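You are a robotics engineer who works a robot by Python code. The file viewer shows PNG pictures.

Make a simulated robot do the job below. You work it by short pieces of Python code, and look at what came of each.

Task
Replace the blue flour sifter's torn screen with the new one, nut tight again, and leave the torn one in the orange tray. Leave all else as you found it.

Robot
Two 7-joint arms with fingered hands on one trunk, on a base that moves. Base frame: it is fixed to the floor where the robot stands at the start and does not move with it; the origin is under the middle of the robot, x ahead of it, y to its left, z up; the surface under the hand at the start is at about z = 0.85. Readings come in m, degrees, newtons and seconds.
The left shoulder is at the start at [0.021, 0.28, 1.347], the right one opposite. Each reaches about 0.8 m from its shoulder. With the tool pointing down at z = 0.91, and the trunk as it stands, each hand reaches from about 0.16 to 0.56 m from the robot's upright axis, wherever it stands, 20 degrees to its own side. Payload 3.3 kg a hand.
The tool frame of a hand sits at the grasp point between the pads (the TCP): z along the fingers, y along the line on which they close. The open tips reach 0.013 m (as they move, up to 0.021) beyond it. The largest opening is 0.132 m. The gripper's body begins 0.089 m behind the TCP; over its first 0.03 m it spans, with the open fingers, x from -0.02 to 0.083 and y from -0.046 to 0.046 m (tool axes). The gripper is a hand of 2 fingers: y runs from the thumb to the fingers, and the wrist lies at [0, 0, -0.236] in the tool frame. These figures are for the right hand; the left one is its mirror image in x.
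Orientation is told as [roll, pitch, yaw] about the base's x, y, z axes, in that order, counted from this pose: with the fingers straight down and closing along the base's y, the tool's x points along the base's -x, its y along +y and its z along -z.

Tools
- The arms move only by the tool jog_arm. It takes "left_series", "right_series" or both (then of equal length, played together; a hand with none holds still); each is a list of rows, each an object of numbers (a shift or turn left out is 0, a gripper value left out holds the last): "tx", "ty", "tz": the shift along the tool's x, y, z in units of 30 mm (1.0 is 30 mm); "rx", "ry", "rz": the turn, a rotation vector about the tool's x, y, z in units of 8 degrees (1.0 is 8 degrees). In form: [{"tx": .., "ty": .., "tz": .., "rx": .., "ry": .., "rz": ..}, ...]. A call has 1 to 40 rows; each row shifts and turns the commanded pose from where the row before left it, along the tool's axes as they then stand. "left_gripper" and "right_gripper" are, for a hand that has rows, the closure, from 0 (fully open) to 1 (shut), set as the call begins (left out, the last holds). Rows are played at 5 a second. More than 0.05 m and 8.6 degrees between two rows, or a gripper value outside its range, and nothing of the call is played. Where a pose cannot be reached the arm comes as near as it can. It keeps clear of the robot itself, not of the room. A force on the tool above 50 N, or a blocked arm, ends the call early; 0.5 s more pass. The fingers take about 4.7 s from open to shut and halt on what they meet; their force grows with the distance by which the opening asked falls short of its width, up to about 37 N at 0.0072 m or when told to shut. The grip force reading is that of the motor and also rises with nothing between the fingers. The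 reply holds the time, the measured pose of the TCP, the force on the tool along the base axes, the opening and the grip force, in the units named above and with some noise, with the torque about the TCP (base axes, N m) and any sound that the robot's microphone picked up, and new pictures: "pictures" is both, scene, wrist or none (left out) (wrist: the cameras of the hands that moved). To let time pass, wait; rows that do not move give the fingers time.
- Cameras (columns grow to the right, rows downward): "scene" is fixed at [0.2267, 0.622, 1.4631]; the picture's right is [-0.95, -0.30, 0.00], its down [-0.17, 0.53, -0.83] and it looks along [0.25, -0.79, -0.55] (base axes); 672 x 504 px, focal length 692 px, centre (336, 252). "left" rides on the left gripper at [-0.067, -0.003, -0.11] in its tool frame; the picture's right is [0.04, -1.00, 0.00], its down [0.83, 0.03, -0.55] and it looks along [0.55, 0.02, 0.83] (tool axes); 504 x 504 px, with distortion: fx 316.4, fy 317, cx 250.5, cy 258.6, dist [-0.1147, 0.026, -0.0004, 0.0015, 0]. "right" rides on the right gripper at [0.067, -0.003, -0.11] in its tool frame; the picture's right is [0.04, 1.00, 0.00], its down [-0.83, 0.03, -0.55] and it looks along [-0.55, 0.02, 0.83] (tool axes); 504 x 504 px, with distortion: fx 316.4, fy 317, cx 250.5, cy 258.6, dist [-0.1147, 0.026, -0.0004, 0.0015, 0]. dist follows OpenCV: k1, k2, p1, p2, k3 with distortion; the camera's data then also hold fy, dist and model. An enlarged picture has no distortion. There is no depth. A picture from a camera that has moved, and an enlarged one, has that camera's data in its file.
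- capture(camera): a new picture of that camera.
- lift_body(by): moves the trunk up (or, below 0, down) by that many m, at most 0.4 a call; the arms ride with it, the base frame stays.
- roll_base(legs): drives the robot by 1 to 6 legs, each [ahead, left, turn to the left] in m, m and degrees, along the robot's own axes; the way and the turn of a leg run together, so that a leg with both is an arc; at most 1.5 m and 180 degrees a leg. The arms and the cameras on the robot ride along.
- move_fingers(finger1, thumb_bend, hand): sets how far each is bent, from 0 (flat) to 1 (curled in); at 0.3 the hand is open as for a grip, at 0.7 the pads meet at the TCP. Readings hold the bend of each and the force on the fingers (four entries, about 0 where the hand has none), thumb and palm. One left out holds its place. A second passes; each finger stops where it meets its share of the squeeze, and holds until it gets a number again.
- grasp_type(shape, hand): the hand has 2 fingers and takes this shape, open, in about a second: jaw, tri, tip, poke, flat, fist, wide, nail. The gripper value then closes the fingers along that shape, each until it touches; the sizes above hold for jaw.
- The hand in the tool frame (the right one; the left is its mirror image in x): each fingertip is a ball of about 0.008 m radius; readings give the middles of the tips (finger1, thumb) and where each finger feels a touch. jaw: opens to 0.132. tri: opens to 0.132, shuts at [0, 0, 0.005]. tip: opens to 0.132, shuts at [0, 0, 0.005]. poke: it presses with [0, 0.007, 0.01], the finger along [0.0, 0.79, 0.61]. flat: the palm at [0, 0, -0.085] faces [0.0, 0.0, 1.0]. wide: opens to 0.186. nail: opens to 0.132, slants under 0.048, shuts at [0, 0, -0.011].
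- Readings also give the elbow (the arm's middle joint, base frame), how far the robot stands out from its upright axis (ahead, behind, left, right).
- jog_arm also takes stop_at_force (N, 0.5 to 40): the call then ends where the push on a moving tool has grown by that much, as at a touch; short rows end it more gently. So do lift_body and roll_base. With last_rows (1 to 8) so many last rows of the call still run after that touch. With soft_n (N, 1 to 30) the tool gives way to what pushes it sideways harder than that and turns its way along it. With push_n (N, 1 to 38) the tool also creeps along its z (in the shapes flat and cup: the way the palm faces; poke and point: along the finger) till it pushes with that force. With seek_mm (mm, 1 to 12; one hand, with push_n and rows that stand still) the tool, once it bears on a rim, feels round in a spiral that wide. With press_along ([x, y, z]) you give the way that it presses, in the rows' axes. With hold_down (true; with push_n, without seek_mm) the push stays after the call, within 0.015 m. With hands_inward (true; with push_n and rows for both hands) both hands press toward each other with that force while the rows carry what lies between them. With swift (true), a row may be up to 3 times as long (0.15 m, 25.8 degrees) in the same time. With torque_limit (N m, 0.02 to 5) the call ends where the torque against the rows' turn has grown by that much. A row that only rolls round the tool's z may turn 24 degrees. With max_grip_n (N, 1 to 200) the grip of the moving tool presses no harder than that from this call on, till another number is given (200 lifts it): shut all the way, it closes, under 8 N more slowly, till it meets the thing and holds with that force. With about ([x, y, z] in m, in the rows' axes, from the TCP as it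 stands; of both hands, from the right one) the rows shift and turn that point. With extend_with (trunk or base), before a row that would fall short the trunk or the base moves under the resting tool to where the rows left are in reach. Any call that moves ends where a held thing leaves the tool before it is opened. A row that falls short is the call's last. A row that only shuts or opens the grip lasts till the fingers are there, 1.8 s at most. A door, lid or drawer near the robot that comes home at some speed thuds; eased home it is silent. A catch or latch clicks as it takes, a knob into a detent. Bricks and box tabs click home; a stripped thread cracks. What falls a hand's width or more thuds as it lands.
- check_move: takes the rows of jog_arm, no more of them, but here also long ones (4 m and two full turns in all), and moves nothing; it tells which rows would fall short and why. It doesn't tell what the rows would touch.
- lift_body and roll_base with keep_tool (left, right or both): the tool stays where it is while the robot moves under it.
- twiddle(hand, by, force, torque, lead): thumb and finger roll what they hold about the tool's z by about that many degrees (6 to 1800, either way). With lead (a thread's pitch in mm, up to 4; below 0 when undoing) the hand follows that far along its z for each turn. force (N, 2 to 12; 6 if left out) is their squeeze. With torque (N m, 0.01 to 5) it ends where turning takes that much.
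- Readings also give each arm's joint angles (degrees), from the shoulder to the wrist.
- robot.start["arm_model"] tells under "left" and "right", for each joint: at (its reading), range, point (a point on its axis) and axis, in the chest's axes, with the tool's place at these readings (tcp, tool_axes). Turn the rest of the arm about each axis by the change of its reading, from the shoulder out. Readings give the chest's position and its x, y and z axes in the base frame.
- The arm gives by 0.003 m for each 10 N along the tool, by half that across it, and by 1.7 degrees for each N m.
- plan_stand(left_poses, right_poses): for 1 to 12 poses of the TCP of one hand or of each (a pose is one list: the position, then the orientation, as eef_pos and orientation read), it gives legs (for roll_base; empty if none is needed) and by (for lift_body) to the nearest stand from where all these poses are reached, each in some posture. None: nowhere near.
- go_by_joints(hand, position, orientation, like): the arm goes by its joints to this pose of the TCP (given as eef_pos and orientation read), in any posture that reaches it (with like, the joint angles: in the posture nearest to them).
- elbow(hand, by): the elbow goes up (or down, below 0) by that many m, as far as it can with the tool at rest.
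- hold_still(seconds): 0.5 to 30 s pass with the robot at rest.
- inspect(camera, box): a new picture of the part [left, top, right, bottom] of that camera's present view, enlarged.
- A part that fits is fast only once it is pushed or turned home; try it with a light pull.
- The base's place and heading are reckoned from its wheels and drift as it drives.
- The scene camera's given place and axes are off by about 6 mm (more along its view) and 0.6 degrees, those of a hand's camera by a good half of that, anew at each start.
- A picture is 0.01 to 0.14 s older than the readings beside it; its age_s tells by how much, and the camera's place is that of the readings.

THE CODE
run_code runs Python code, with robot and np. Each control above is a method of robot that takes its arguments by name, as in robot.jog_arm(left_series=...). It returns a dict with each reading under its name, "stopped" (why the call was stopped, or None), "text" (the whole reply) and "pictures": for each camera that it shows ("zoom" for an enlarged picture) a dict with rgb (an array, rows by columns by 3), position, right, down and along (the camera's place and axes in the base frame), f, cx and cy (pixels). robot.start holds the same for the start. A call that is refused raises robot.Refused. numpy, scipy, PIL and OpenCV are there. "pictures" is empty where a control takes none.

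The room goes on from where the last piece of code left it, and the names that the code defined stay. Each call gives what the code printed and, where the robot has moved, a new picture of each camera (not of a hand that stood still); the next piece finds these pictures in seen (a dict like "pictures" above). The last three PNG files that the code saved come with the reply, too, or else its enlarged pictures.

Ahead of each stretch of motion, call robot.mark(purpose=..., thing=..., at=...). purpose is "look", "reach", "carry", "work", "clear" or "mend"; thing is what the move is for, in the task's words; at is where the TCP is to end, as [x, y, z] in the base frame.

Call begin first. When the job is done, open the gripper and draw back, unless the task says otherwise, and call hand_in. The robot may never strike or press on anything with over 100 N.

Request:
begin()

```text
The code runs in /workdir/runs/start0.
t: 0.0
left_eef_pos: [0.3882, 0.2061, 1.1799]
left_orientation: [0.0, 0.0, 0.0]
left_force: [-0.2, -0.2, -0.3]
left_wrist_torque: [0.0, 0.01, -0.01]
left_gripper_width: 0.1317
left_gripper_force: 0.1
left_shape: jaw
left_bend: [0.3, 0.3]
left_finger forces: [0.0, 0.1, 0.1, 0.0, 0.0, 0.0]
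left_fingertips: [[-0.0003, 0.0739, 0.0053], [-0.0001, -0.0746, 0.0048]]
left_joint angles: [129.9, 21.7, -117.9, 101.7, -71.2, 33.3, -103.5]
left_elbow: [0.2446, 0.3652, 1.5142]
right_eef_pos: [0.3943, -0.1074, 1.0866]
right_orientation: [-0.1, 0.1, 0.0]
right_force: [0.9, -0.5, 0.7]
right_wrist_torque: [0.02, 0.0, -0.02]
right_gripper_width: 0.1318
right_gripper_force: 0.1
right_shape: jaw
right_bend: [0.3, 0.3]
right_finger forces: [0.0, 0.0, 0.0, 0.1, 0.1, 0.1]
right_fingertips: [[-0.0003, 0.0741, 0.005], [-0.0002, -0.0739, 0.005]]
right_joint angles: [119.2, 3.0, -123.9, 93.9, -56.1, 26.7, 90.2]
right_elbow: [0.2846, -0.2712, 1.4735]
trunk travel left (down, up): [-0.628, 0.133]
robot x, y, heading: [0.0027, 0.0002, 0.1]
stands out: [0.48, 0.28, 0.433, 0.346]
chest position: [0.0049, 0.0002, 1.3451]
chest axes: [[1.0, 0.0, -0.007], [0.0, 1.0, -0.0005], [0.007, 0.0005, 1.0]]
at 0 s; pictures: scene, right, left
```

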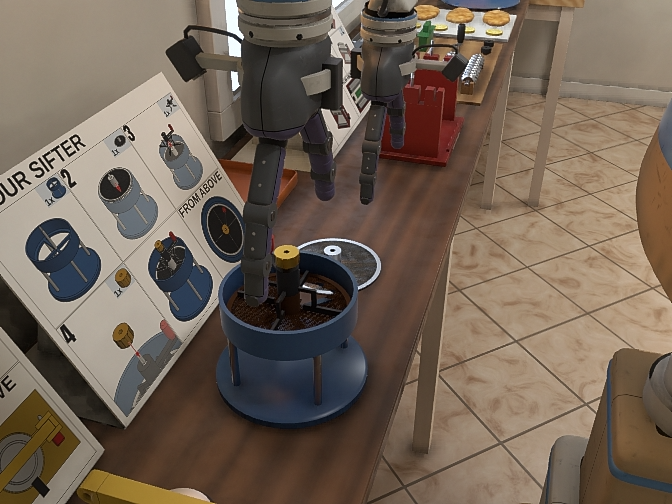

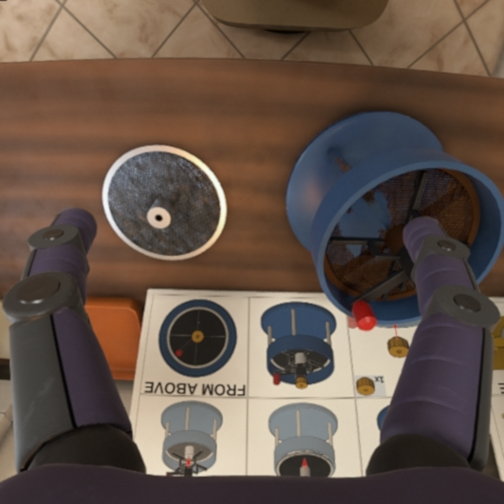

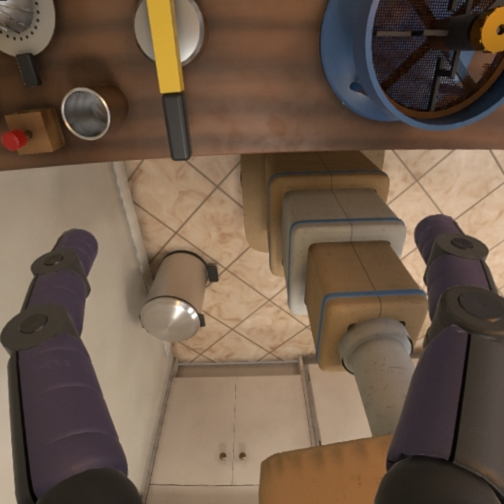

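```python
from PIL import Image
import json
print(robot.start.keys())
for k,v in robot.start['pictures'].items():
    print(k,{a:(b if a!='rgb' else b.shape) for a,b in v.items()})
print(robot.start['arm_model'])
def zoom(cam,box,name=None):
    r=robot.inspect(camera=cam,box=box)
    p=r['pictures']['zoom']
    if name: Image.fromarray(p['rgb']).save(name)
    return p
z1=zoom('scene',[0,60,280,440],'z1.png')
z2=zoom('scene',[200,220,400,430],'z2.png')
z3=zoom('right',[280,100,504,340],'z3.png')
print({a:(b if a!='rgb' else b.shape) for a,b in z3.items()})
```

```text
dict_keys(['stopped', 'text', 't', 'left_eef_pos', 'left_orientation', 'left_force', 'left_wrist_torque', 'left_gripper_width', 'left_gripper_force', 'left_shape', 'left_bend', 'left_finger forces', 'left_fingertips', 'left_joint angles', 'left_elbow', 'right_eef_pos', 'right_orientation', 'right_force', 'right_wrist_torque', 'right_gripper_width', 'right_gripper_force', 'right_shape', 'right_bend', 'right_finger forces', 'right_fingertips', 'right_joint angles', 'right_elbow', 'trunk travel left (down, up)', 'robot x, y, heading', 'stands out', 'chest position', 'chest axes', 'pictures', 'arm_model'])
scene {'position': array([0.2267, 0.622 , 1.4631]), 'right': array([-0.9524, -0.3047,  0.    ]), 'down': array([-0.1687,  0.5271, -0.8329]), 'along': array([ 0.2538, -0.7933, -0.5535]), 'f': 692.4, 'cx': 336.0, 'cy': 252.0, 'age_s': 0.045, 'rgb': (504, 672, 3)}
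right {'position': array([ 0.3273, -0.1098,  1.1958]), 'right': array([-4.000e-02,  9.992e-01, -3.000e-04]), 'down': array([0.8333, 0.0336, 0.5517]), 'along': array([ 0.5513,  0.0219, -0.834 ]), 'f': 316.4, 'cx': 250.5, 'cy': 258.6, 'fy': 317.0, 'dist': array([-0.1147,  0.026 , -0.0004,  0.0015,  0.    ]), 'model': 'radial', 'age_s': 0.045, 'rgb': (504, 504, 3)}
left {'position': array([0.4549, 0.2033, 1.2905]), 'right': array([-3.940e-02, -9.993e-01,  8.000e-04]), 'down': array([-0.8321,  0.0333,  0.5537]), 'along': array([-0.5533,  0.0212, -0.8327]), 'f': 316.4, 'cx': 250.5, 'cy': 258.6, 'fy': 317.0, 'dist': array([-0.1147,  0.026 , -0.0004,  0.0015,  0.    ]), 'model': 'radial', 'age_s': 0.02, 'rgb': (504, 504, 3)}
{'left': {'at': [129.92, 21.7, -117.89, 101.69, -71.24, 33.31, -103.53], 'range': [[-66.0, 170.0], [-23.0, 147.0], [-147.0, 147.0], [2.0, 144.0], [-84.0, 84.0], [-115.0, 115.0], [-172.0, 172.0]], 'point': [[0.0147, 0.2134, 0.0011], [0.0147, 0.2795, 0.0011], [0.0767, 0.3118, 0.0535], [0.2371, 0.3638, 0.1715], [0.3383, 0.1953, 0.1346], [0.3767, 0.2044, 0.0758], [0.3772, 0.2045, 0.0208]], 'axis': [[0.0, -1.0, -0.0005], [-0.6448, -0.0004, 0.7644], [-0.7102, -0.3694, -0.5993], [0.4377, 0.435, -0.7869], [-0.8072, -0.1953, -0.557], [-0.2341, 0.9722, -0.0015], [-0.0096, -0.0008, 1.0]], 'slides': [False, False, False, False, False, False, False], 'tcp': [0.3789, 0.2046, -0.1605], 'tool_axes': [[-1.0, -0.0001, -0.0096], [-0.0001, 1.0, 0.0008], [0.0096, 0.0008, -1.0]]}, 'right': {'at': [119.18, 3.04, -123.87, 93.93, -56.13, 26.66, 90.23], 'range': [[-66.0, 170.0], [-23.0, 147.0], [-147.0, 147.0], [2.0, 144.0], [-84.0, 84.0], [-115.0, 115.0], [-172.0, 172.0]], 'point': [[0.0147, -0.2149, 0.0008], [0.0147, -0.281, 0.0008], [0.0906, -0.2856, 0.0436], [0.2768, -0.273, 0.1305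], [0.3518, -0.1083, 0.0452], [0.3842, -0.1082, -0.0177], [0.3847, -0.1083, -0.0727]], 'axis': [[0.0, -1.0, -0.0005], [0.4911, 0.0005, -0.8711], [0.8699, -0.0534, 0.4903], [-0.382, 0.5561, 0.7381], [0.8892, 0.0036, 0.4575], [-0.0038, 1.0, -0.0004], [0.0098, -0.0004, -1.0]], 'slides': [False, False, False, False, False, False, False], 'tcp': [0.3865, -0.1083, -0.254], 'tool_axes': [[-1.0, 0.0002, -0.0098], [0.0002, 1.0, -0.0004], [0.0098, -0.0004, -1.0]]}}
{'position': array([ 0.3273, -0.1098,  1.1958]), 'right': array([-4.000e-02,  9.992e-01, -3.000e-04]), 'down': array([0.8333, 0.0336, 0.5517]), 'along': array([ 0.5513,  0.0219, -0.834 ]), 'f': 609.3, 'cx': -44.2, 'cy': 334.7, 'age_s': 0.045, 'rgb': (504, 504, 3)}
at 0 s; pictures: z1.png, z2.png, z3.png
```

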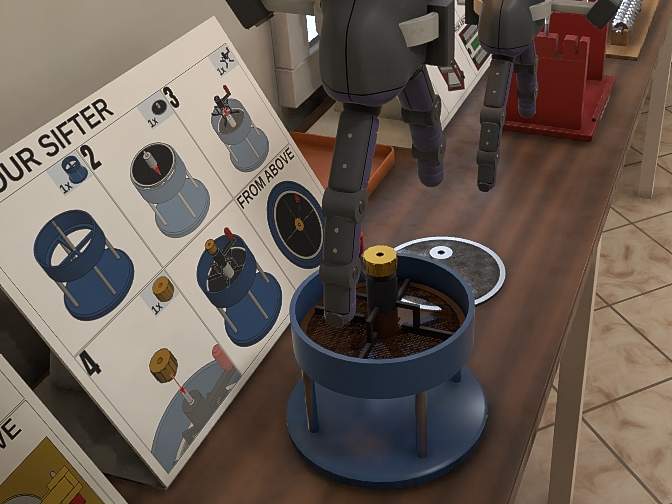

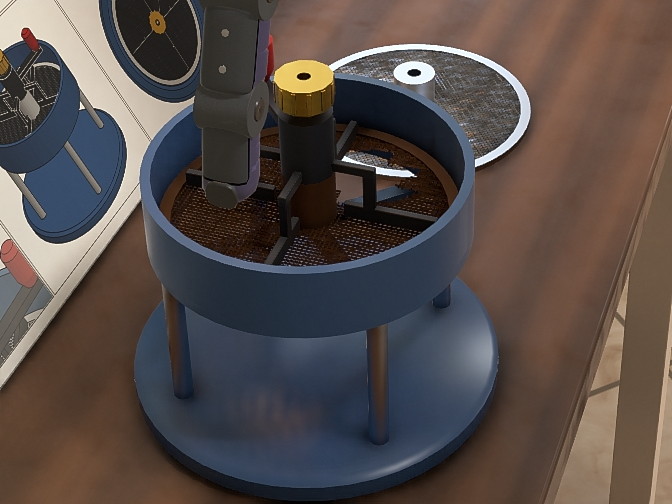

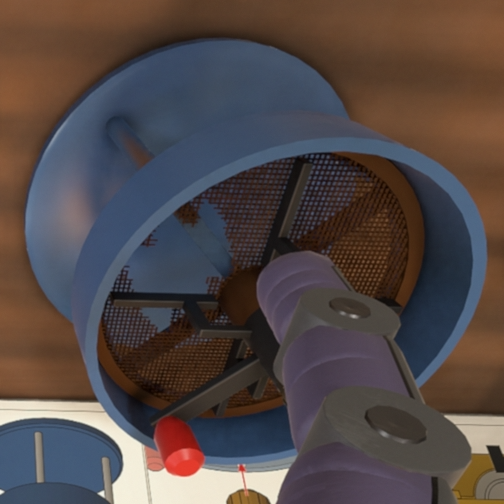

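```python
z1=zoom('scene',[10,150,170,310],'z1.png')
z2=zoom('scene',[130,85,250,205],'z2.png')
z3=zoom('scene',[80,220,230,420],'z3.png')
```

```text
at 0 s; pictures: z1.png, z2.png, z3.png
```

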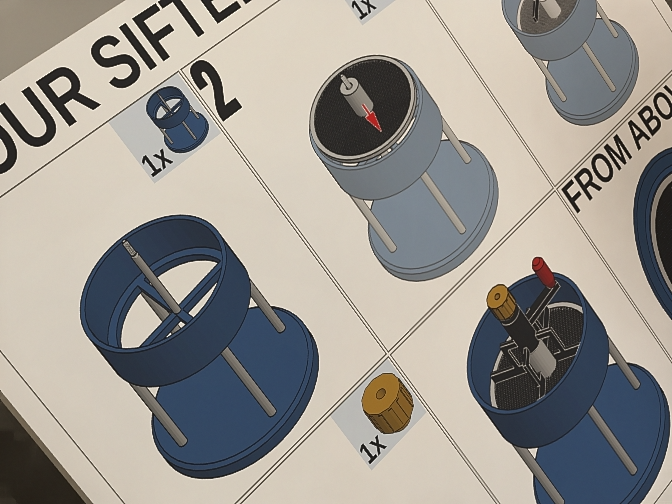

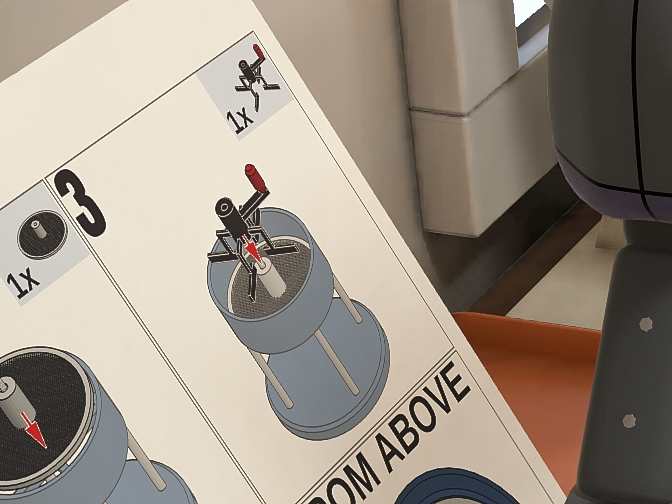

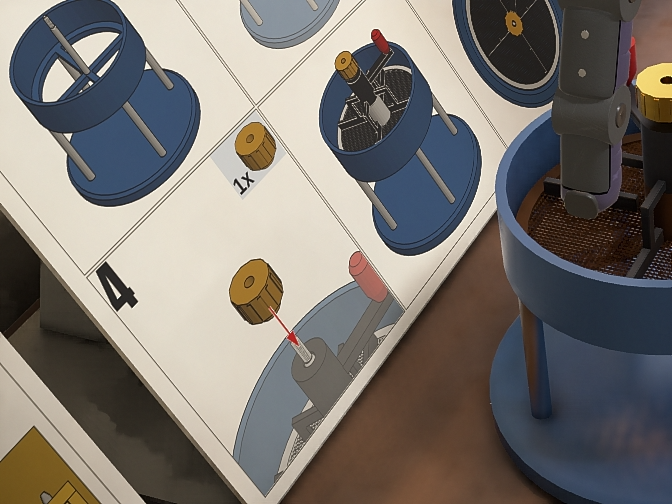

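```python
zn=zoom('right',[90,130,240,280],'z4.png')
zl=zoom('left',[340,0,504,164],'z5.png')
zs=zoom('scene',[250,230,385,335],'z6.png')
```

```text
at 0 s; pictures: z4.png, z5.png, z6.png
```

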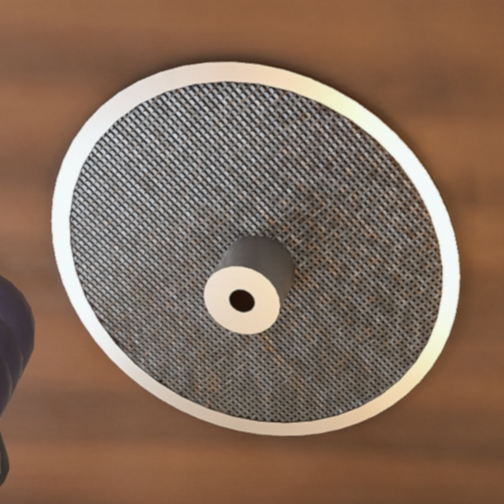

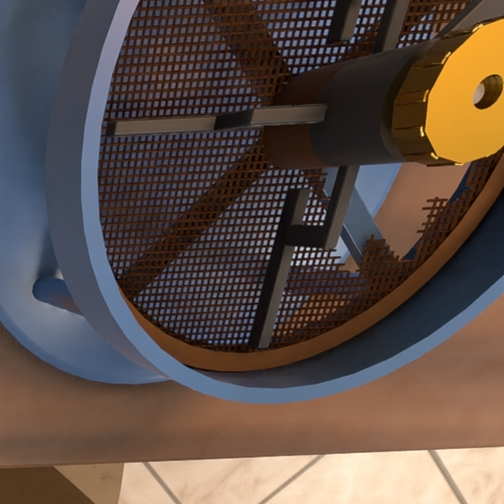

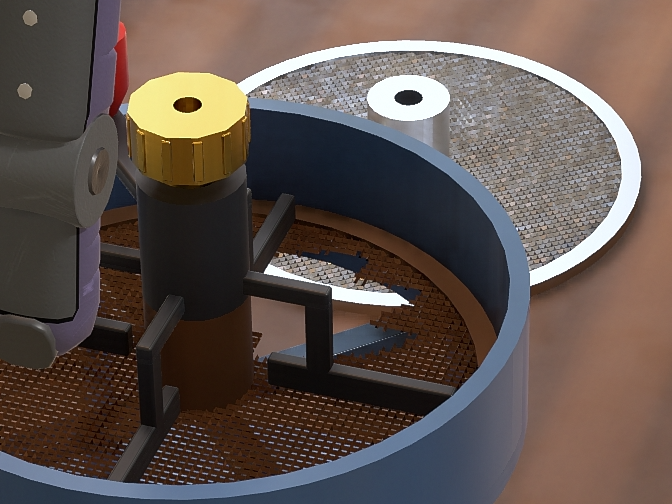

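```python
import cv2
from scipy.spatial.transform import Rotation as Rot
from scipy.optimize import least_squares
np.set_printoptions(precision=4,suppress=True,linewidth=160)
def ray(p,u,v):
    fy=p.get('fy',p['f'])
    if 'dist' in p:
        K=np.array([[p['f'],0,p['cx']],[0,fy,p['cy']],[0,0,1.]])
        x,y=cv2.undistortPointsIter(np.array([[[u,v]]],float),K,np.array(p['dist']),None,None,(3,100,1e-9))[0,0]
    else:
        x=(u-p['cx'])/p['f'];y=(v-p['cy'])/fy
    d=np.array(p['along'])+x*np.array(p['right'])+y*np.array(p['down'])
    return np.array(p['position']),d/np.linalg.norm(d)
def onz(p,u,v,z):
    o,d=ray(p,u,v);return o+d*(z-o[2])/d[2]
def tri(*obs):
    A=np.zeros((3,3));b=np.zeros(3);rs=[ray(*o) for o in obs]
    for o,d in rs:
        M=np.eye(3)-np.outer(d,d);A+=M;b+=M@o
    X=np.linalg.solve(A,b)
    return X,[round(float(np.linalg.norm(np.cross(X-o,d))),4) for o,d in rs]
def proj(p,X):
    X=np.atleast_2d(X)-np.array(p['position'])
    z=X@p['along'];x=X@p['right']/z;y=X@p['down']/z
    if 'dist' in p:
        k1,k2,p1,p2,k3=p['dist'];r2=x*x+y*y;s=1+k1*r2+k2*r2**2+k3*r2**3
        x,y=x*s+2*p1*x*y+p2*(r2+2*x*x),y*s+p1*(r2+2*y*y)+2*p2*x*y
    return np.c_[p['cx']+p['f']*x,p['cy']+p.get('fy',p['f'])*y]
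print('nut',tri((zs,187,104),(zl,487,92)))
print('new hub',tri((zs,408,97),(zn,242,300)))
S0=robot.start['pictures']['scene'];R0=robot.start['pictures']['right'];L0=robot.start['pictures']['left']
def circ(P):
    P=np.array(P)[:,:2];A=np.c_[2*P,np.ones(len(P))];s=np.linalg.lstsq(A,(P**2).sum(1),rcond=None)[0]
    r=np.sqrt(s[2]+s[0]**2+s[1]**2);return s[:2],round(r,4),round(float(np.std(np.linalg.norm(P-s[:2],axis=1))),5)
for z in (0.85,0.853):
  print(circ([onz(zn,u,v,z) for u,v in [(230,62),(52,215),(285,435),(460,280),(110,102),(400,148),(105,352),(405,396)]]))
  print(circ([onz(zs,u,v,z) for u,v in [(420,40),(641,170),(560,281),(240,92),(580,86),(400,305)]]))
for z in (0.875,0.88,0.885):
  print(z,onz(zn,242,300,z),circ([onz(zn,u,v,z) for u,v in [(204,297),(280,304),(240,266),(246,334)]]),circ([onz(zn,u,v,z) for u,v in [(229,299),(255,302),(241,289),(243,312)]]),onz(zs,408,97,z))
for n,(u,v) in dict(edge1=(10,63),edge2=(500,78),tray=(135,300),board1=(148,289),board2=(320,293)).items(): print(n,onz(R0,u,v,0.85))
for n,(u,v) in dict(tray1=(297,172),tray2=(222,160),board1=(125,427),red1=(447,165),red2=(382,158)).items(): print(n,onz(S0,u,v,0.85),onz(S0,u,v,0.87))
```

```text
nut (array([0.4724, 0.0303, 1.04  ]), [0.0012, 0.0012])
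new hub (array([ 0.491 , -0.2057,  0.8845]), [0.0068, 0.0068])
(array([ 0.4882, -0.2074]), np.float64(0.0742), 0.00071)
(array([ 0.5   , -0.2212]), np.float64(0.0747), 0.00146)
(array([ 0.4868, -0.2066]), np.float64(0.0736), 0.0007)
(array([ 0.4987, -0.2171]), np.float64(0.0743), 0.00145)
0.875 [ 0.4882 -0.2075  0.875 ] (array([ 0.4884, -0.2074]), np.float64(0.0133), 2e-05) (array([ 0.4884, -0.2075]), np.float64(0.0045), 2e-05) [ 0.503 -0.224  0.875]
0.88 [ 0.4857 -0.2059  0.88  ] (array([ 0.4859, -0.2059]), np.float64(0.013), 2e-05) (array([ 0.4859, -0.206 ]), np.float64(0.0044), 2e-05) [ 0.5007 -0.2168  0.88  ]
0.885 [ 0.4832 -0.2044  0.885 ] (array([ 0.4834, -0.2044]), np.float64(0.0128), 2e-05) (array([ 0.4834, -0.2044]), np.float64(0.0044), 2e-05) [ 0.4983 -0.2096  0.885 ]
edge1 [ 0.3311 -0.3518  0.85  ]
edge2 [0.3252 0.1446 0.85  ]
tray [ 0.6352 -0.2669  0.85  ]
board1 [ 0.6134 -0.2443  0.85  ]
board2 [0.6104 0.0003 0.85  ]
tray1 [ 0.6651 -0.5003  0.85  ] [ 0.6508 -0.4637  0.87  ]
tray2 [ 0.8262 -0.5038  0.85  ] [ 0.8067 -0.4671  0.87  ]
board1 [0.6291 0.1668 0.85  ] [0.6159 0.1817 0.87  ]
red1 [ 0.3938 -0.6188  0.85  ] [ 0.3883 -0.5783  0.87  ]
red2 [ 0.5238 -0.6101  0.85  ] [ 0.5141 -0.5699  0.87  ]
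at 0 s; pictures: none, as the robot has not moved
```

```python
zt=zoom('scene',[190,120,350,240],'z1.png')
zt2=zoom('right',[0,270,160,430],'z2.png')
zb=zoom('right',[140,280,400,480],'z3.png')
for nm,kw in dict(
 a=dict(right_poses=[[0.472,0.03,1.03,0,0,0],[0.472,0.03,0.97,0,0,0],[0.472,0.03,1.12,0,0,0],[0.488,-0.207,0.87,0,0,0]]),
 b=dict(right_poses=[[0.72,-0.36,0.88,0,0,0],[0.72,-0.36,0.95,0,0,0]]),
 c=dict(right_poses=[[0.472,0.03,1.12,0,0,0],[0.472,0.03,0.97,0,0,0],[0.488,-0.207,0.87,0,0,0],[0.72,-0.36,0.88,0,0,0],[0.72,-0.36,0.95,0,0,0]],left_poses=[[0.472,0.03,1.03,0,0,0],[0.472,0.03,1.1,0,0,0]]),
 d=dict(left_poses=[[0.472,0.03,1.03,0,0,0],[0.472,0.03,1.1,0,0,0]])).items():
    print(nm,robot.plan_stand(**kw)['text'])
```

```text
a legs: [[0.15, 0.075, 0.0]]
by: 0.0
b legs: [[0.15, 0.0, 0.0], [0.0, 0.0, 30.0]]
by: -0.1
c legs: [[0.15, -0.075, 0.0], [0.0, 0.0, 15.0]]
by: -0.3
d legs: [[0.075, -0.075, 0.0]]
by: 0.0
at 0 s; pictures: scene, z1.png, z2.png, z3.png
```

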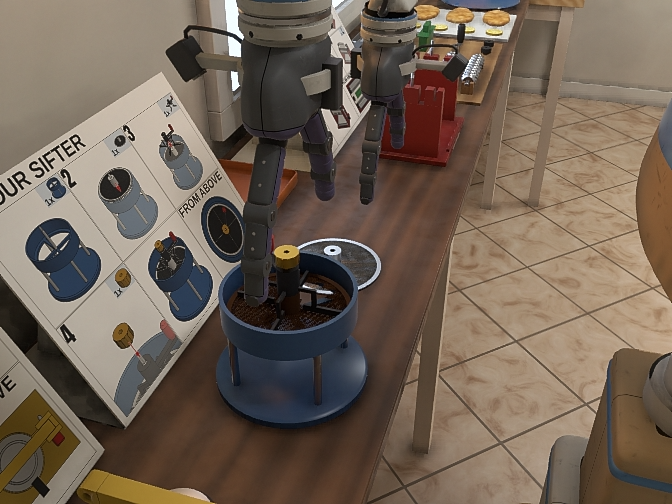

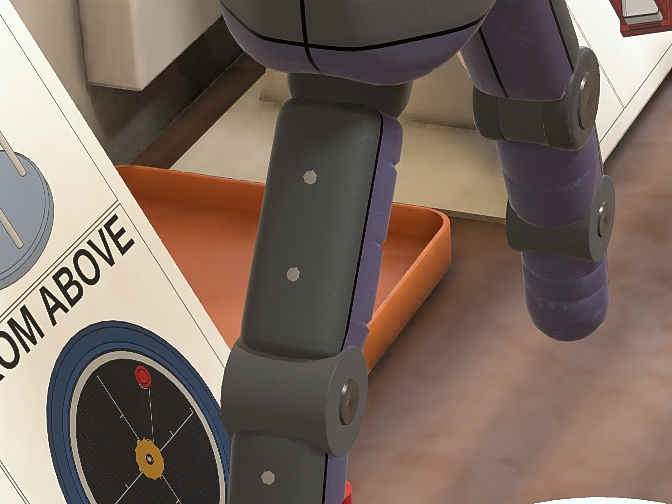

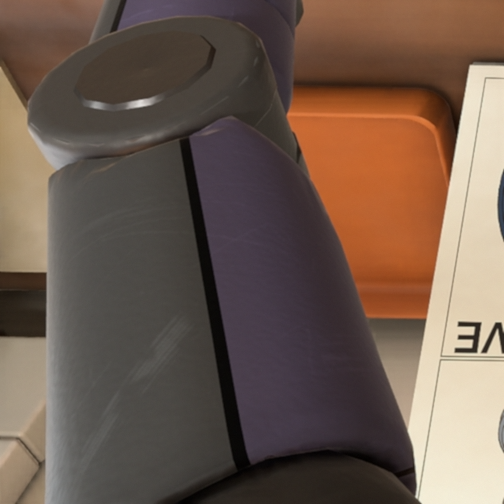

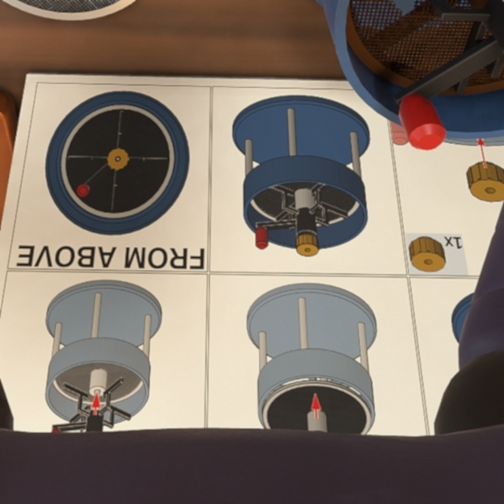

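```python
zr=zoom('right',[280,100,504,340],'z3.png')
z2=zoom('scene',[200,220,400,430],'z2.png')
# outer rim points
rimR=[(87,330),(105,262),(160,199),(250,152),(340,138),(420,157),(470,205),(486,265),(470,330),(425,385),(110,415),(150,448),(240,467)]
rimL=[(120,0),(92,90),(82,180),(92,270),(130,345),(200,393),(270,403),(350,388),(430,350),(500,295)]
rimS=[(140,170),(160,125),(195,100),(340,74),(410,92),(460,127),(476,172),(455,220),(390,262),(305,275),(220,262),(160,222)]
for z in (0.98,0.99,1.0,1.01):
    print(z,circ([onz(zr,u,v,z) for u,v in rimR]),circ([onz(zl,u,v,z) for u,v in rimL]),circ([onz(z2,u,v,z) for u,v in rimS]))
baseR=[(26,225),(45,150),(100,85),(170,47),(230,39),(300,60),(345,108),(50,300)]
for z in (0.855,0.862,0.87): print(z,circ([onz(zr,u,v,z) for u,v in baseR]))
for n,(u,v) in dict(t1=(300,113),t2=(440,128),t3=(400,318),t4=(430,90)).items(): print(n,onz(zt2,u,v,0.85),onz(zt2,u,v,0.875))
for n,(u,v) in dict(t1=(448,216),t2=(125,167),t3=(372,322),t4=(450,265)).items(): print(n,onz(zt,u,v,0.85),onz(zt,u,v,0.875))
for z in (1.02,1.03,1.04,1.05): print('knob',onz(zr,183,460,z),onz(zs,112,22,z))
```

```text
0.98 (array([0.4619, 0.0306]), np.float64(0.0806), 0.00131) (array([0.4717, 0.0242]), np.float64(0.0816), 0.00029) (array([0.4775, 0.0206]), np.float64(0.0818), 0.00123)
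0.99 (array([0.4557, 0.0241]), np.float64(0.0769), 0.00125) (array([0.4712, 0.03  ]), np.float64(0.079), 0.00028) (array([0.4723, 0.0331]), np.float64(0.0801), 0.0012)
1.0 (array([0.4494, 0.0175]), np.float64(0.0732), 0.00118) (array([0.4706, 0.0357]), np.float64(0.0764), 0.00027) (array([0.4671, 0.0455]), np.float64(0.0784), 0.00118)
1.01 (array([0.4432, 0.011 ]), np.float64(0.0694), 0.00112) (array([0.4701, 0.0415]), np.float64(0.0737), 0.00026) (array([0.4619, 0.058 ]), np.float64(0.0767), 0.00115)
0.855 (array([0.4624, 0.0323]), np.float64(0.0952), 0.00024)
0.862 (array([0.4597, 0.0294]), np.float64(0.0932), 0.00024)
0.87 (array([0.4565, 0.0261]), np.float64(0.091), 0.00023)
t1 [ 0.6519 -0.3416  0.85  ] [ 0.6284 -0.3248  0.875 ]
t2 [ 0.6599 -0.2673  0.85  ] [ 0.6359 -0.256   0.875 ]
t3 [ 0.8322 -0.3211  0.85  ] [ 0.7957 -0.3058  0.875 ]
t4 [ 0.6325 -0.2683  0.85  ] [ 0.6105 -0.2568  0.875 ]
t1 [ 0.6665 -0.5024  0.85  ] [ 0.6486 -0.4565  0.875 ]
t2 [ 0.831  -0.5035  0.85  ] [ 0.8063 -0.4576  0.875 ]
t3 [ 0.6627 -0.3981  0.85  ] [ 0.6449 -0.3565  0.875 ]
t4 [ 0.6489 -0.4576  0.85  ] [ 0.6316 -0.4135  0.875 ]
knob [ 0.5    -0.0119  1.02  ] [ 0.516  -0.0252  1.02  ]
knob [ 0.4901 -0.0175  1.03  ] [ 0.5095 -0.0106  1.03  ]
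knob [ 0.4803 -0.023   1.04  ] [0.5029 0.004  1.04  ]
knob [ 0.4705 -0.0286  1.05  ] [0.4964 0.0186 1.05  ]
at 0 s; pictures: z3.png, z2.png
```

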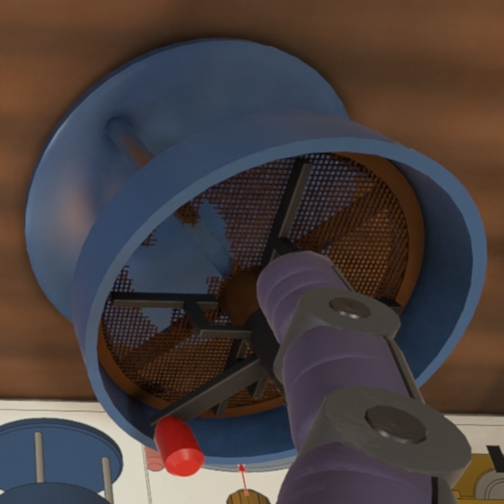

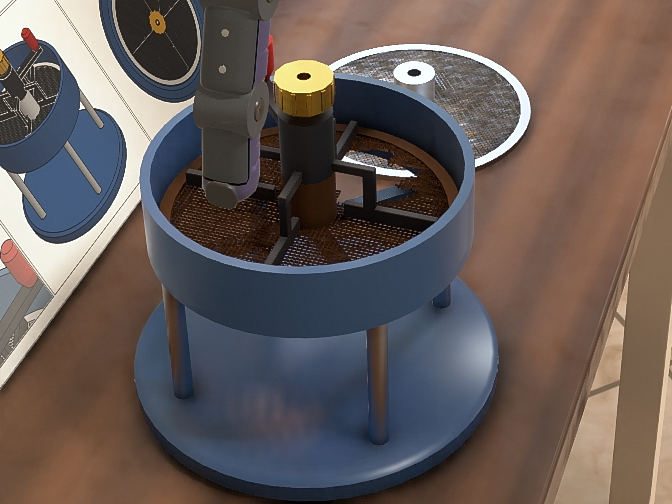

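```python
AM=robot.start['arm_model']
R_DOWN=np.diag([-1.,1,-1])
def Rof(o): return Rot.from_euler('xyz',o,degrees=True).as_matrix()@R_DOWN
def oof(R): return Rot.from_matrix(R@R_DOWN.T).as_euler('xyz',degrees=True)
def fk(h,q,pts=False):
    m=AM[h];R=np.eye(3);t=np.zeros(3);P=[]
    for i in range(7):
        a=np.array(m['axis'][i]);a=a/np.linalg.norm(a);p=np.array(m['point'][i])
        P.append(R@p+t)
        Ri=Rot.from_rotvec(a*np.radians(q[i]-m['at'][i])).as_matrix()
        t=R@(p-Ri@p)+t;R=R@Ri
    if pts: return np.array(P)
    return R@np.array(m['tcp'])+t,R@np.array(m['tool_axes']).T
def ik(h,pos,R,cp,cR,q0=None,w=0.002):
    m=AM[h];lo,hi=np.array(m['range']).T;mid=(lo+hi)/2;half=(hi-lo)/2
    p=cR.T@(np.array(pos)-cp);Rr=cR.T@R
    def f(q):
        a,b=fk(h,q);return np.r_[a-p,0.2*Rot.from_matrix(b@Rr.T).as_rotvec(),w*((q-mid)/half)**4]
    s=least_squares(f,np.clip(q0 if q0 is not None else m['at'],lo+.1,hi-.1),bounds=(lo,hi),max_nfev=60)
    return s.x,np.linalg.norm(s.fun[:6]),np.min(np.minimum(s.x-lo,hi-s.x))
st=robot.start
cp=np.array(st['chest position']);cR=np.array(st['chest axes']).T
def rows_to(p0,R0_,p1,R1,n=None,step=0.04,ang=7.5):
    p0=np.array(p0,float);p1=np.array(p1,float)
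    rv=Rot.from_matrix(R0_.T@R1).as_rotvec()
    if n is None: n=int(max(1,np.ceil(np.linalg.norm(p1-p0)/step),np.ceil(np.degrees(np.linalg.norm(rv))/ang)))
    rows=[];R=R0_.copy();dR=Rot.from_rotvec(rv/n).as_matrix()
    for i in range(n):
        t=R.T@(p1-p0)/n/0.03;r=np.degrees(rv/n)/8
        rows.append(dict(tx=float(t[0]),ty=float(t[1]),tz=float(t[2]),rx=float(r[0]),ry=float(r[1]),rz=float(r[2])));R=R@dR
    return rows
for h in ('left','right'):
  for P in ([0.468,0.03,1.03],[0.468,0.03,0.97],[0.468,0.03,1.12],[0.488,-0.207,0.87],[0.72,-0.36,0.88],[0.45,0.2,0.865]):
    q,e,mg=ik(h,P,Rof([0,0,0]),cp,cR)
    print(h,P,q.round(0),round(e,4),round(mg))
    print('   ',robot.check_move(**{h+'_series':rows_to(st[h+'_eef_pos'],Rof(st[h+'_orientation']),P,Rof([0,0,0]))})['text'])
```

```text
left [0.468, 0.03, 1.03] [ 102.  -23. -141.   43.  -53.   46. -103.] 0.0004 0
    left hand would fall short: row 7 (row 7: the arm would meet the robot's body; short by 0.023 m and 0.0 degrees; no clear posture reaches the last pose from here; it does with the base 0.1 m ahead and 0.0 to the left; it does with the tool turned by [-15.0, 0.0, 0.0] degrees about the base axes; with extend_with the robot looks for a place from which the rows are in reach)
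left fingertips at the last pose, as now bent (base frame): [[0.467, 0.103, 1.026], [0.467, -0.046, 1.026]]
left [0.468, 0.03, 0.97] [  94.  -23. -146.   42.  -45.   42.  -99.] 0.0042 0
    left hand would fall short: row 8 (row 8: the arm would meet the robot's body; short by 0.029 m and 0.0 degrees; no clear posture reaches the last pose from here; it does with the base 0.1 m ahead and 0.0 to the left; it does with the tool turned by [-15.0, 0.0, 0.0] degrees about the base axes; with extend_with the robot looks for a place from which the rows are in reach)
left fingertips at the last pose, as now bent (base frame): [[0.467, 0.103, 0.967], [0.467, -0.046, 0.967]]
left [0.468, 0.03, 1.12] [ 115.  -23. -141.   47.  -54.   57. -102.] 0.0002 0
    left hand would fall short: row 6 (row 6: the arm would meet the robot's body; short by 0.027 m and 0.0 degrees; no clear posture reaches the last pose from here; it does with the base 0.1 m ahead and 0.0 to the left; it does with the tool turned by [-15.0, 0.0, 0.0] degrees about the base axes; with extend_with the robot looks for a place from which the rows are in reach)
left fingertips at the last pose, as now bent (base frame): [[0.467, 0.103, 1.116], [0.467, -0.046, 1.116]]
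left [0.488, -0.207, 0.87] [  51.  -23.  -59.   33.  -36.  -44. -172.] 0.1288 0
    left hand would fall short: row 7, 8, 9, 10, 11, 12, 13, 14 (row 7: the arm would meet the robot's body; short by 0.032 m and 0.0 degrees; no clear posture reaches the last pose from here; it does with the base 0.0 m ahead and -0.3 to the left and the trunk moved by -0.15; with extend_with the robot looks for a place from which the rows are in reach)
left fingertips at the last pose, as now bent (base frame): [[0.486, -0.134, 0.867], [0.486, -0.283, 0.867]]
left [0.72, -0.36, 0.88] [  59.  -23.  -70.   27.  -21.  -23. -170.] 0.3262 0
    left hand would fall short: row 5, 6, 7, 8, 9, 10, 11, 12, 13, 14, 15, 16, 17, 18, 19 (row 5: the arm would meet the robot's body; short by 0.007 m and 0.0 degrees; no clear posture reaches the last pose from here; it does with the base 0.424 m ahead and -0.424 to the left; with extend_with the robot looks for a place from which the rows are in reach)
left fingertips at the last pose, as now bent (base frame): [[0.719, -0.287, 0.876], [0.719, -0.436, 0.876]]
left [0.45, 0.2, 0.865] [  77.    8. -116.   51.  -60.    6. -132.] 0.0 24
    every row is in reach
left fingertips at the last pose, as now bent (base frame): [[0.449, 0.273, 0.861], [0.449, 0.124, 0.861]]
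right [0.468, 0.03, 1.03] [ 102.  -23. -133.   47.  -51.   37.   82.] 0.0261 0
    right hand would fall short: row 3, 4, 5 (row 3: the arm would meet the robot's body; short by 0.004 m and 0.0 degrees; no clear posture reaches the last pose from here; it does with the base 0.071 m ahead and 0.071 to the left; it does with the tool turned by [15.0, 0.0, 0.0] degrees about the base axes; with extend_with the robot looks for a place from which the rows are in reach)
right fingertips at the last pose, as now bent (base frame): [[0.467, 0.104, 1.027], [0.467, -0.044, 1.026]]
right [0.468, 0.03, 0.97] [  93.  -23. -133.   42.  -51.   30.   78.] 0.0303 0
    right hand would fall short: row 3, 4, 5 (row 3: the arm would meet the robot's body; short by 0.004 m and 0.0 degrees; no clear posture reaches the last pose from here; it does with the base 0.071 m ahead and 0.071 to the left; it does with the tool turned by [11.0, -11.0, 0.0] degrees about the base axes; with extend_with the robot looks for a place from which the rows are in reach)
right fingertips at the last pose, as now bent (base frame): [[0.468, 0.104, 0.967], [0.468, -0.044, 0.966]]
right [0.468, 0.03, 1.12] [ 117.  -23. -138.   53.  -42.   52.   91.] 0.0243 0
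    right hand would fall short: row 3, 4 (row 3: the arm would meet the robot's body; short by 0.031 m and 0.0 degrees; no clear posture reaches the last pose from here; it does with the base 0.071 m ahead and 0.071 to the left; it does with the tool turned by [15.0, 0.0, 0.0] degrees about the base axes; with extend_with the robot looks for a place from which the rows are in reach)
right fingertips at the last pose, as now bent (base frame): [[0.467, 0.103, 1.117], [0.467, -0.045, 1.116]]
right [0.488, -0.207, 0.87] [  76.   -3. -131.   26.  -56.   26.   43.] 0.0001 16
    every row is in reach
right fingertips at the last pose, as now bent (base frame): [[0.487, -0.133, 0.867], [0.487, -0.281, 0.867]]
right [0.72, -0.36, 0.88] [  74.    8. -147.   13.  -22.   31.   49.] 0.1312 0
    right hand would fall short: row 6, 7, 8, 9, 10, 11, 12 (row 6: joint 3 at its end (1 is at the shoulder); short by 0.03 m and 0.0 degrees; no clear posture reaches the last pose from here; it does with the base 0.2 m ahead and 0.0 to the left and the trunk moved by -0.15; with extend_with the robot looks for a place from which the rows are in reach)
right fingertips at the last pose, as now bent (base frame): [[0.72, -0.286, 0.877], [0.72, -0.434, 0.877]]
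right [0.45, 0.2, 0.865] [ 45. -23. -55.  37. -35. -50.   3.] 0.1126 0
    right hand would fall short: row 4, 5, 6, 7, 8, 9, 10 (row 4: the arm would meet the robot's body; short by 0.034 m and 0.0 degrees; no clear posture reaches the last pose from here; it does with the base 0.212 m ahead and 0.212 to the left; with extend_with the robot looks for a place from which the rows are in reach)
right fingertips at the last pose, as now bent (base frame): [[0.45, 0.274, 0.862], [0.45, 0.126, 0.862]]
at 0 s; pictures: scene
```

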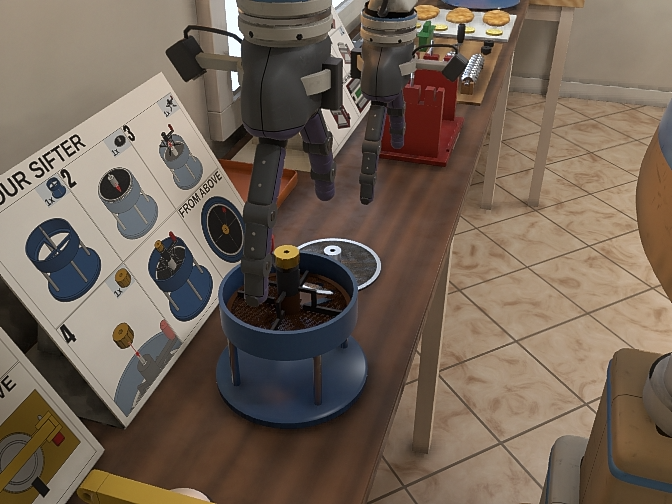

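```python
print('leg foot',onz(S0,422,452,0.0),'other',onz(S0,487,208,0),onz(S0,533,206,0))
print('table edge L',onz(L0,250,153,0.85),onz(L0,500,148,0.85),onz(L0,10,168,0.85))
zc=zoom('scene',[500,100,672,504],'z1.png')
zc2=zoom('left',[220,130,504,504],'z2.png')
for nm,(u,v) in dict(top1=(330,295),top2=(418,290),mid1=(295,222),mid2=(402,220),low1=(272,176),low2=(385,172),chest=(270,455),chest2=(390,437)).items():
    print(nm,[onz(L0,u,v,z).round(3) for z in (0.5,0.7,0.9,1.1,1.2)])
for nm,(u,v) in dict(top_far=(612,352),topn=(612,475),chest=(637,200),chestb=(665,280)).items():
    print(nm,[onz(S0,u,v,z).round(3) for z in (0.7,0.8,0.85,0.9,1.0,1.1,1.2)])
```

```text
leg foot [ 0.3866 -0.6289  0.    ] other [ 0.3928 -1.9888  0.    ] [ 0.2092 -2.0654  0.    ]
table edge L [0.3371 0.2084 0.85  ] [ 0.3396 -0.1538  0.85  ] [0.3391 0.5689 0.85  ]
top1 [array([-0.224, -0.031,  0.5  ]), array([-0.052,  0.028,  0.7  ]), array([0.12 , 0.087, 0.9  ]), array([0.291, 0.147, 1.1  ]), array([0.377, 0.176, 1.2  ])]
top2 [array([-0.218, -0.328,  0.5  ]), array([-0.048, -0.193,  0.7  ]), array([ 0.123, -0.059,  0.9  ]), array([0.293, 0.075, 1.1  ]), array([0.378, 0.142, 1.2  ])]
mid1 [array([0.047, 0.094, 0.5  ]), array([0.15 , 0.122, 0.7  ]), array([0.254, 0.149, 0.9  ]), array([0.357, 0.177, 1.1  ]), array([0.408, 0.191, 1.2  ])]
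mid2 [array([ 0.044, -0.212,  0.5  ]), array([ 0.148, -0.107,  0.7  ]), array([ 0.252, -0.002,  0.9  ]), array([0.356, 0.103, 1.1  ]), array([0.408, 0.156, 1.2  ])]
low1 [array([0.182, 0.158, 0.5  ]), array([0.251, 0.17 , 0.7  ]), array([0.32 , 0.181, 0.9  ]), array([0.389, 0.192, 1.1  ]), array([0.424, 0.198, 1.2  ])]
low2 [array([ 0.185, -0.136,  0.5  ]), array([ 0.254, -0.05 ,  0.7  ]), array([0.322, 0.035, 0.9  ]), array([0.39 , 0.121, 1.1  ]), array([0.424, 0.164, 1.2  ])]
chest [array([-1.374,  0.168,  0.5  ]), array([-0.911,  0.177,  0.7  ]), array([-0.448,  0.186,  0.9  ]), array([0.014, 0.195, 1.1  ]), array([0.246, 0.199, 1.2  ])]
chest2 [array([-1.227, -0.466,  0.5  ]), array([-0.802, -0.297,  0.7  ]), array([-0.376, -0.127,  0.9  ]), array([0.05 , 0.042, 1.1  ]), array([0.262, 0.127, 1.2  ])]
top_far [array([ 0.057, -0.328,  0.7  ]), array([ 0.079, -0.203,  0.8  ]), array([ 0.09 , -0.141,  0.85 ]), array([ 0.101, -0.079,  0.9  ]), array([0.123, 0.046, 1.   ]), array([0.146, 0.17 , 1.1  ]), array([0.168, 0.295, 1.2  ])]
topn [array([ 0.059, -0.07 ,  0.7  ]), array([0.081, 0.021, 0.8  ]), array([0.092, 0.066, 0.85 ]), array([0.103, 0.111, 0.9  ]), array([0.125, 0.202, 1.   ]), array([0.147, 0.293, 1.1  ]), array([0.169, 0.383, 1.2  ])]
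chest [array([-0.003, -0.878,  0.7  ]), array([ 0.027, -0.682,  0.8  ]), array([ 0.042, -0.584,  0.85 ]), array([ 0.057, -0.485,  0.9  ]), array([ 0.088, -0.289,  1.   ]), array([ 0.118, -0.092,  1.1  ]), array([0.148, 0.105, 1.2  ])]
chestb [array([-0.04 , -0.569,  0.7  ]), array([-0.005, -0.413,  0.8  ]), array([ 0.012, -0.335,  0.85 ]), array([ 0.03 , -0.257,  0.9  ]), array([ 0.065, -0.101,  1.   ]), array([0.1  , 0.055, 1.1  ]), array([0.135, 0.211, 1.2  ])]
at 0 s; pictures: z1.png, z2.png
```

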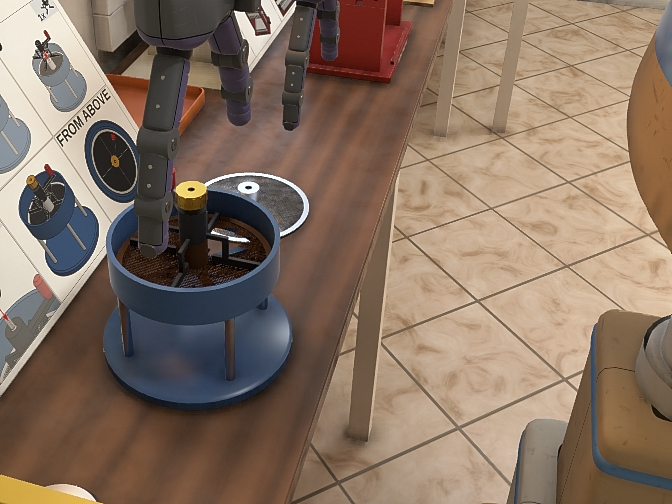

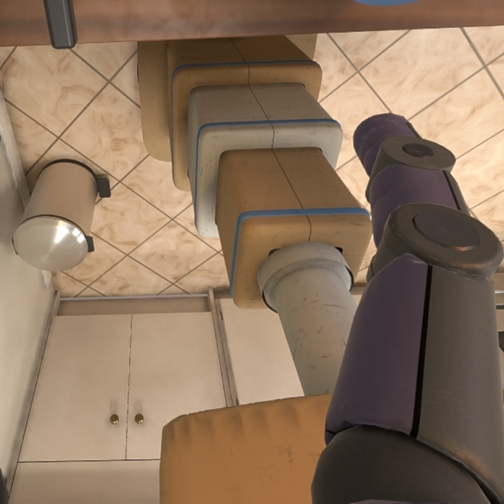

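```python
def virt(h,P,o,stand,dz=0):
    bx,by,th=stand;Rb=Rot.from_euler('z',th,degrees=True).as_matrix()
    Pr=Rb.T@(np.array(P)-[bx,by,dz]);Rr=Rb.T@Rof(o)
    q,e,mg=ik(h,Pr,Rr,cp,cR)
    t=robot.check_move(**{h+'_series':rows_to(st[h+'_eef_pos'],Rof(st[h+'_orientation']),Pr,Rr)})['text'].split('\n')[0]
    print('  ',h,P,o,q.round(0),round(e,4),round(mg),t[:150])
for stand,dz in (((0.17,0,0),0),((0.17,0,0),-0.08),((0.17,0.02,5),-0.05),((0.17,-0.03,12),0),((0.17,-0.05,15),0)):
    print(stand,dz)
    virt('left',[0.468,0.03,1.03],[0,0,0],stand,dz)
    virt('left',[0.468,0.03,1.07],[0,0,0],stand,dz)
    for P in ([0.468,0.03,0.965],[0.468,0.03,1.10],[0.488,-0.207,0.87],[0.71,-0.355,0.875],[0.71,-0.355,0.93],[0.46,-0.38,0.9]):
        virt('right',P,[0,0,0],stand,dz)
```

```text
(0.17, 0, 0) 0
   left [0.468, 0.03, 1.03] [0, 0, 0] [ 107.   -8. -113.  101.  -62.   12.  -72.] 0.0 15 every row is in reach
   left [0.468, 0.03, 1.07] [0, 0, 0] [ 115.   -7. -111.  104.  -61.   18.  -70.] 0.0 16 every row is in reach
   right [0.468, 0.03, 0.965] [0, 0, 0] [  92.  -20. -112.   79.  -68.    6.   99.] 0.0001 3 right hand would fall short: row 6 (row 6: the arm would meet the robot's body; short by 0.032 m and 0.0 degrees; the last pose is in reach with the t
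   right [0.468, 0.03, 1.1] [0, 0, 0] [ 119.  -17. -108.   90.  -63.   27.  109.] 0.0 6 every row is in reach
   right [0.488, -0.207, 0.87] [0, 0, 0] [  76.   25. -113.   99.  -63.  -17.   72.] 0.0 21 every row is in reach
   right [0.71, -0.355, 0.875] [0, 0, 0] [  74.    8. -147.   17.  -40.   43.   41.] 0.0193 0 right hand would fall short: row 8, 9 (row 8: joint 3 at its end (1 is at the shoulder); short by 0.008 m and 0.0 degrees; the last pose is in reach w
   right [0.71, -0.355, 0.93] [0, 0, 0] [  82.    8. -147.   20.  -48.   46.   36.] 0.0099 0 right hand would fall short: row 9 (row 9: joint 3 at its end (1 is at the shoulder); short by 0.025 m and 0.0 degrees; another posture of the arm rea
   right [0.46, -0.38, 0.9] [0, 0, 0] [  76.   60. -108.  109.  -64.  -16.   46.] 0.0 20 every row is in reach
(0.17, 0, 0) -0.08
   left [0.468, 0.03, 1.03] [0, 0, 0] [ 122.   -6. -110.  104.  -60.   25.  -69.] 0.0 17 every row is in reach
   left [0.468, 0.03, 1.07] [0, 0, 0] [ 128.   -4. -108.  104.  -59.   32.  -69.] 0.0 19 every row is in reach
   right [0.468, 0.03, 0.965] [0, 0, 0] [ 108.  -18. -110.   87.  -65.   18.  107.] 0.0001 5 every row is in reach
   right [0.468, 0.03, 1.1] [0, 0, 0] [ 133.  -16. -107.   88.  -60.   42.  109.] 0.0 7 right hand would fall short: row 5 (row 5: the arm would meet the robot's body; short by 0.018 m and 0.0 degrees; the last pose is in reach with the t
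   right [0.488, -0.207, 0.87] [0, 0, 0] [  93.   25. -118.  112.  -64.   -7.   85.] 0.0 20 every row is in reach
   right [0.71, -0.355, 0.875] [0, 0, 0] [  85.    8. -147.   22.  -51.   48.   35.] 0.007 0 right hand would fall short: row 8 (row 8: joint 3 at its end (1 is at the shoulder); short by 0.016 m and 0.0 degrees; another posture of the arm rea
   right [0.71, -0.355, 0.93] [0, 0, 0] [  92.    9. -147.   25.  -58.   50.   31.] 0.0037 0 right hand would fall short: row 8 (row 8: joint 3 at its end (1 is at the shoulder); short by 0.007 m and 0.0 degrees; another posture of the arm rea
   right [0.46, -0.38, 0.9] [0, 0, 0] [ 100.   62. -119.  121.  -70.   -7.   56.] 0.0 14 every row is in reach
(0.17, 0.02, 5) -0.05
   left [0.468, 0.03, 1.03] [0, 0, 0] [ 115.  -15. -109.   93.  -62.   23.  -76.] 0.0 8 every row is in reach
   left [0.468, 0.03, 1.07] [0, 0, 0] [ 123.  -14. -108.   94.  -61.   30.  -75.] 0.0 9 every row is in reach
   right [0.468, 0.03, 0.965] [0, 0, 0] [ 104.  -10. -112.   97.  -64.   10.  112.] 0.0 13 every row is in reach
   right [0.468, 0.03, 1.1] [0, 0, 0] [ 128.   -7. -108.  101.  -60.   33.  116.] 0.0 16 every row is in reach
   right [0.488, -0.207, 0.87] [0, 0, 0] [  86.   36. -117.  115.  -64.  -15.   82.] 0.0 20 every row is in reach
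   right [0.71, -0.355, 0.875] [0, 0, 0] [  82.   17. -144.   23.  -50.   45.   33.] 0.0002 3 every row is in reach
   right [0.71, -0.355, 0.93] [0, 0, 0] [  90.   20. -134.   29.  -64.   37.   23.] 0.0001 13 every row is in reach
   right [0.46, -0.38, 0.9] [0, 0, 0] [  87.   74. -111.  120.  -69.  -13.   49.] 0.0 15 every row is in reach
(0.17, -0.03, 12) 0
   left [0.468, 0.03, 1.03] [0, 0, 0] [ 106.  -13. -112.   92.  -64.   15.  -86.] 0.0 10 every row is in reach
   left [0.468, 0.03, 1.07] [0, 0, 0] [ 114.  -13. -111.   95.  -62.   21.  -84.] 0.0 10 every row is in reach
   right [0.468, 0.03, 0.965] [0, 0, 0] [  93.  -13. -113.   87.  -66.    4.  112.] 0.0 10 every row is in reach
   right [0.468, 0.03, 1.1] [0, 0, 0] [ 119.  -11. -109.   97.  -62.   25.  121.] 0.0 12 every row is in reach
   right [0.488, -0.207, 0.87] [0, 0, 0] [  74.   34. -114.  111.  -63.  -24.   86.] 0.0 21 every row is in reach
   right [0.71, -0.355, 0.875] [0, 0, 0] [  74.   28. -111.   32.  -62.   15.   23.] 0.0 22 every row is in reach
   right [0.71, -0.355, 0.93] [0, 0, 0] [  84.   35. -114.   50.  -65.   13.   31.] 0.0 19 every row is in reach
   right [0.46, -0.38, 0.9] [0, 0, 0] [ 63.  74. -99. 123. -63. -25.  55.] 0.0 21 every row is in reach
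(0.17, -0.05, 15) 0
   left [0.468, 0.03, 1.03] [0, 0, 0] [ 106.  -13. -112.   92.  -64.   15.  -90.] 0.0 10 every row is in reach
   left [0.468, 0.03, 1.07] [0, 0, 0] [ 114.  -12. -111.   94.  -62.   21.  -88.] 0.0 11 every row is in reach
   right [0.468, 0.03, 0.965] [0, 0, 0] [  93.  -14. -113.   85.  -67.    5.  114.] 0.0 9 every row is in reach
   right [0.468, 0.03, 1.1] [0, 0, 0] [ 118.  -12. -109.   95.  -62.   26.  123.] 0.0 11 every row is in reach
   right [0.488, -0.207, 0.87] [0, 0, 0] [  74.   33. -114.  112.  -63.  -25.   92.] 0.0 21 every row is in reach
   right [0.71, -0.355, 0.875] [0, 0, 0] [  74.   36. -106.   46.  -62.    8.   29.] 0.0 22 every row is in reach
   right [0.71, -0.355, 0.93] [0, 0, 0] [  85.   41. -113.   59.  -65.   10.   37.] 0.0 19 every row is in reach
   right [0.46, -0.38, 0.9] [0, 0, 0] [ 61.  75. -98. 127. -63. -28.  61.] 0.0 17 every row is in reach
at 0 s; pictures: scene
```

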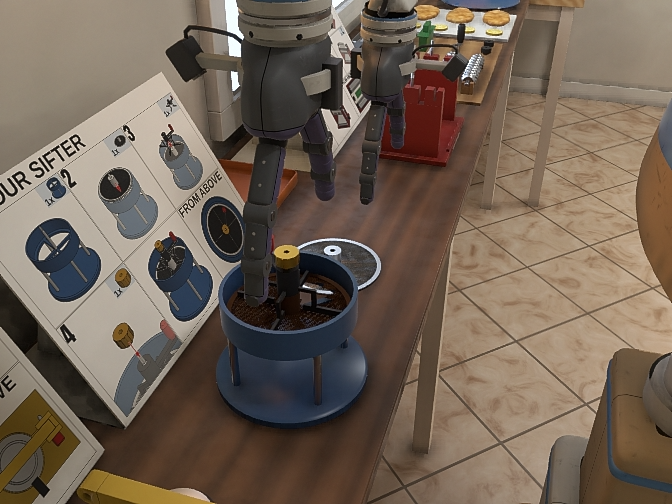

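```python
NB=[232,232,344,316]
ref_nut=zoom('scene',NB,'ref_nut.png')
ref_all=zoom('scene',[200,220,400,430],'ref_all.png')
o,d=ray(S0,163,72);print('board top',o+d*(-0.25-o[1])/d[1])
robot.mark(purpose='reach',thing='nut of the blue flour sifter',at=[0.468,0.03,1.03])
r=robot.roll_base(legs=[[0.164,-0.047,12.0]])
print(r['text'])
```

```text
board top [ 0.7735 -0.25    1.1191]
t: 2.0
left_eef_pos: [0.5029, 0.2538, 1.1806]
left_orientation: [-0.1, 0.0, 12.2]
left_force: [0.7, -0.2, 0.8]
left_wrist_torque: [-0.02, 0.02, 0.01]
left_gripper_width: 0.1317
left_gripper_force: 0.0
left_shape: jaw
left_bend: [0.3, 0.3]
left_finger forces: [0.0, 0.0, 0.0, 0.0, 0.0, 0.0]
left_fingertips: [[-0.0003, 0.0739, 0.0053], [-0.0001, -0.0746, 0.0048]]
left_joint angles: [130.0, 21.9, -117.7, 102.1, -71.3, 33.2, -103.3]
left_elbow: [0.3274, 0.3829, 1.5174]
right_eef_pos: [0.5745, -0.0511, 1.0865]
right_orientation: [-0.2, 0.0, 12.1]
right_force: [-0.3, 0.4, 0.5]
right_wrist_torque: [-0.04, 0.02, -0.01]
right_gripper_width: 0.1318
right_gripper_force: 0.2
right_shape: jaw
right_bend: [0.3, 0.3]
right_finger forces: [0.0, 0.1, 0.1, 0.1, 0.1, 0.1]
right_fingertips: [[-0.0003, 0.0741, 0.005], [-0.0002, -0.0739, 0.005]]
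right_joint angles: [119.3, 3.1, -123.7, 94.3, -56.2, 26.6, 90.4]
right_elbow: [0.5033, -0.2359, 1.4774]
trunk travel left (down, up): [-0.628, 0.133]
robot x, y, heading: [0.1686, -0.0279, 12.1]
stands out: [0.477, 0.308, 0.434, 0.345]
chest position: [0.173, -0.0271, 1.3462]
chest axes: [[0.9776, 0.2106, -0.006], [-0.2106, 0.9776, -0.0007], [0.0058, 0.0019, 1.0]]
at 2 s; pictures: scene, right, left, ref_nut.png, ref_all.png
```

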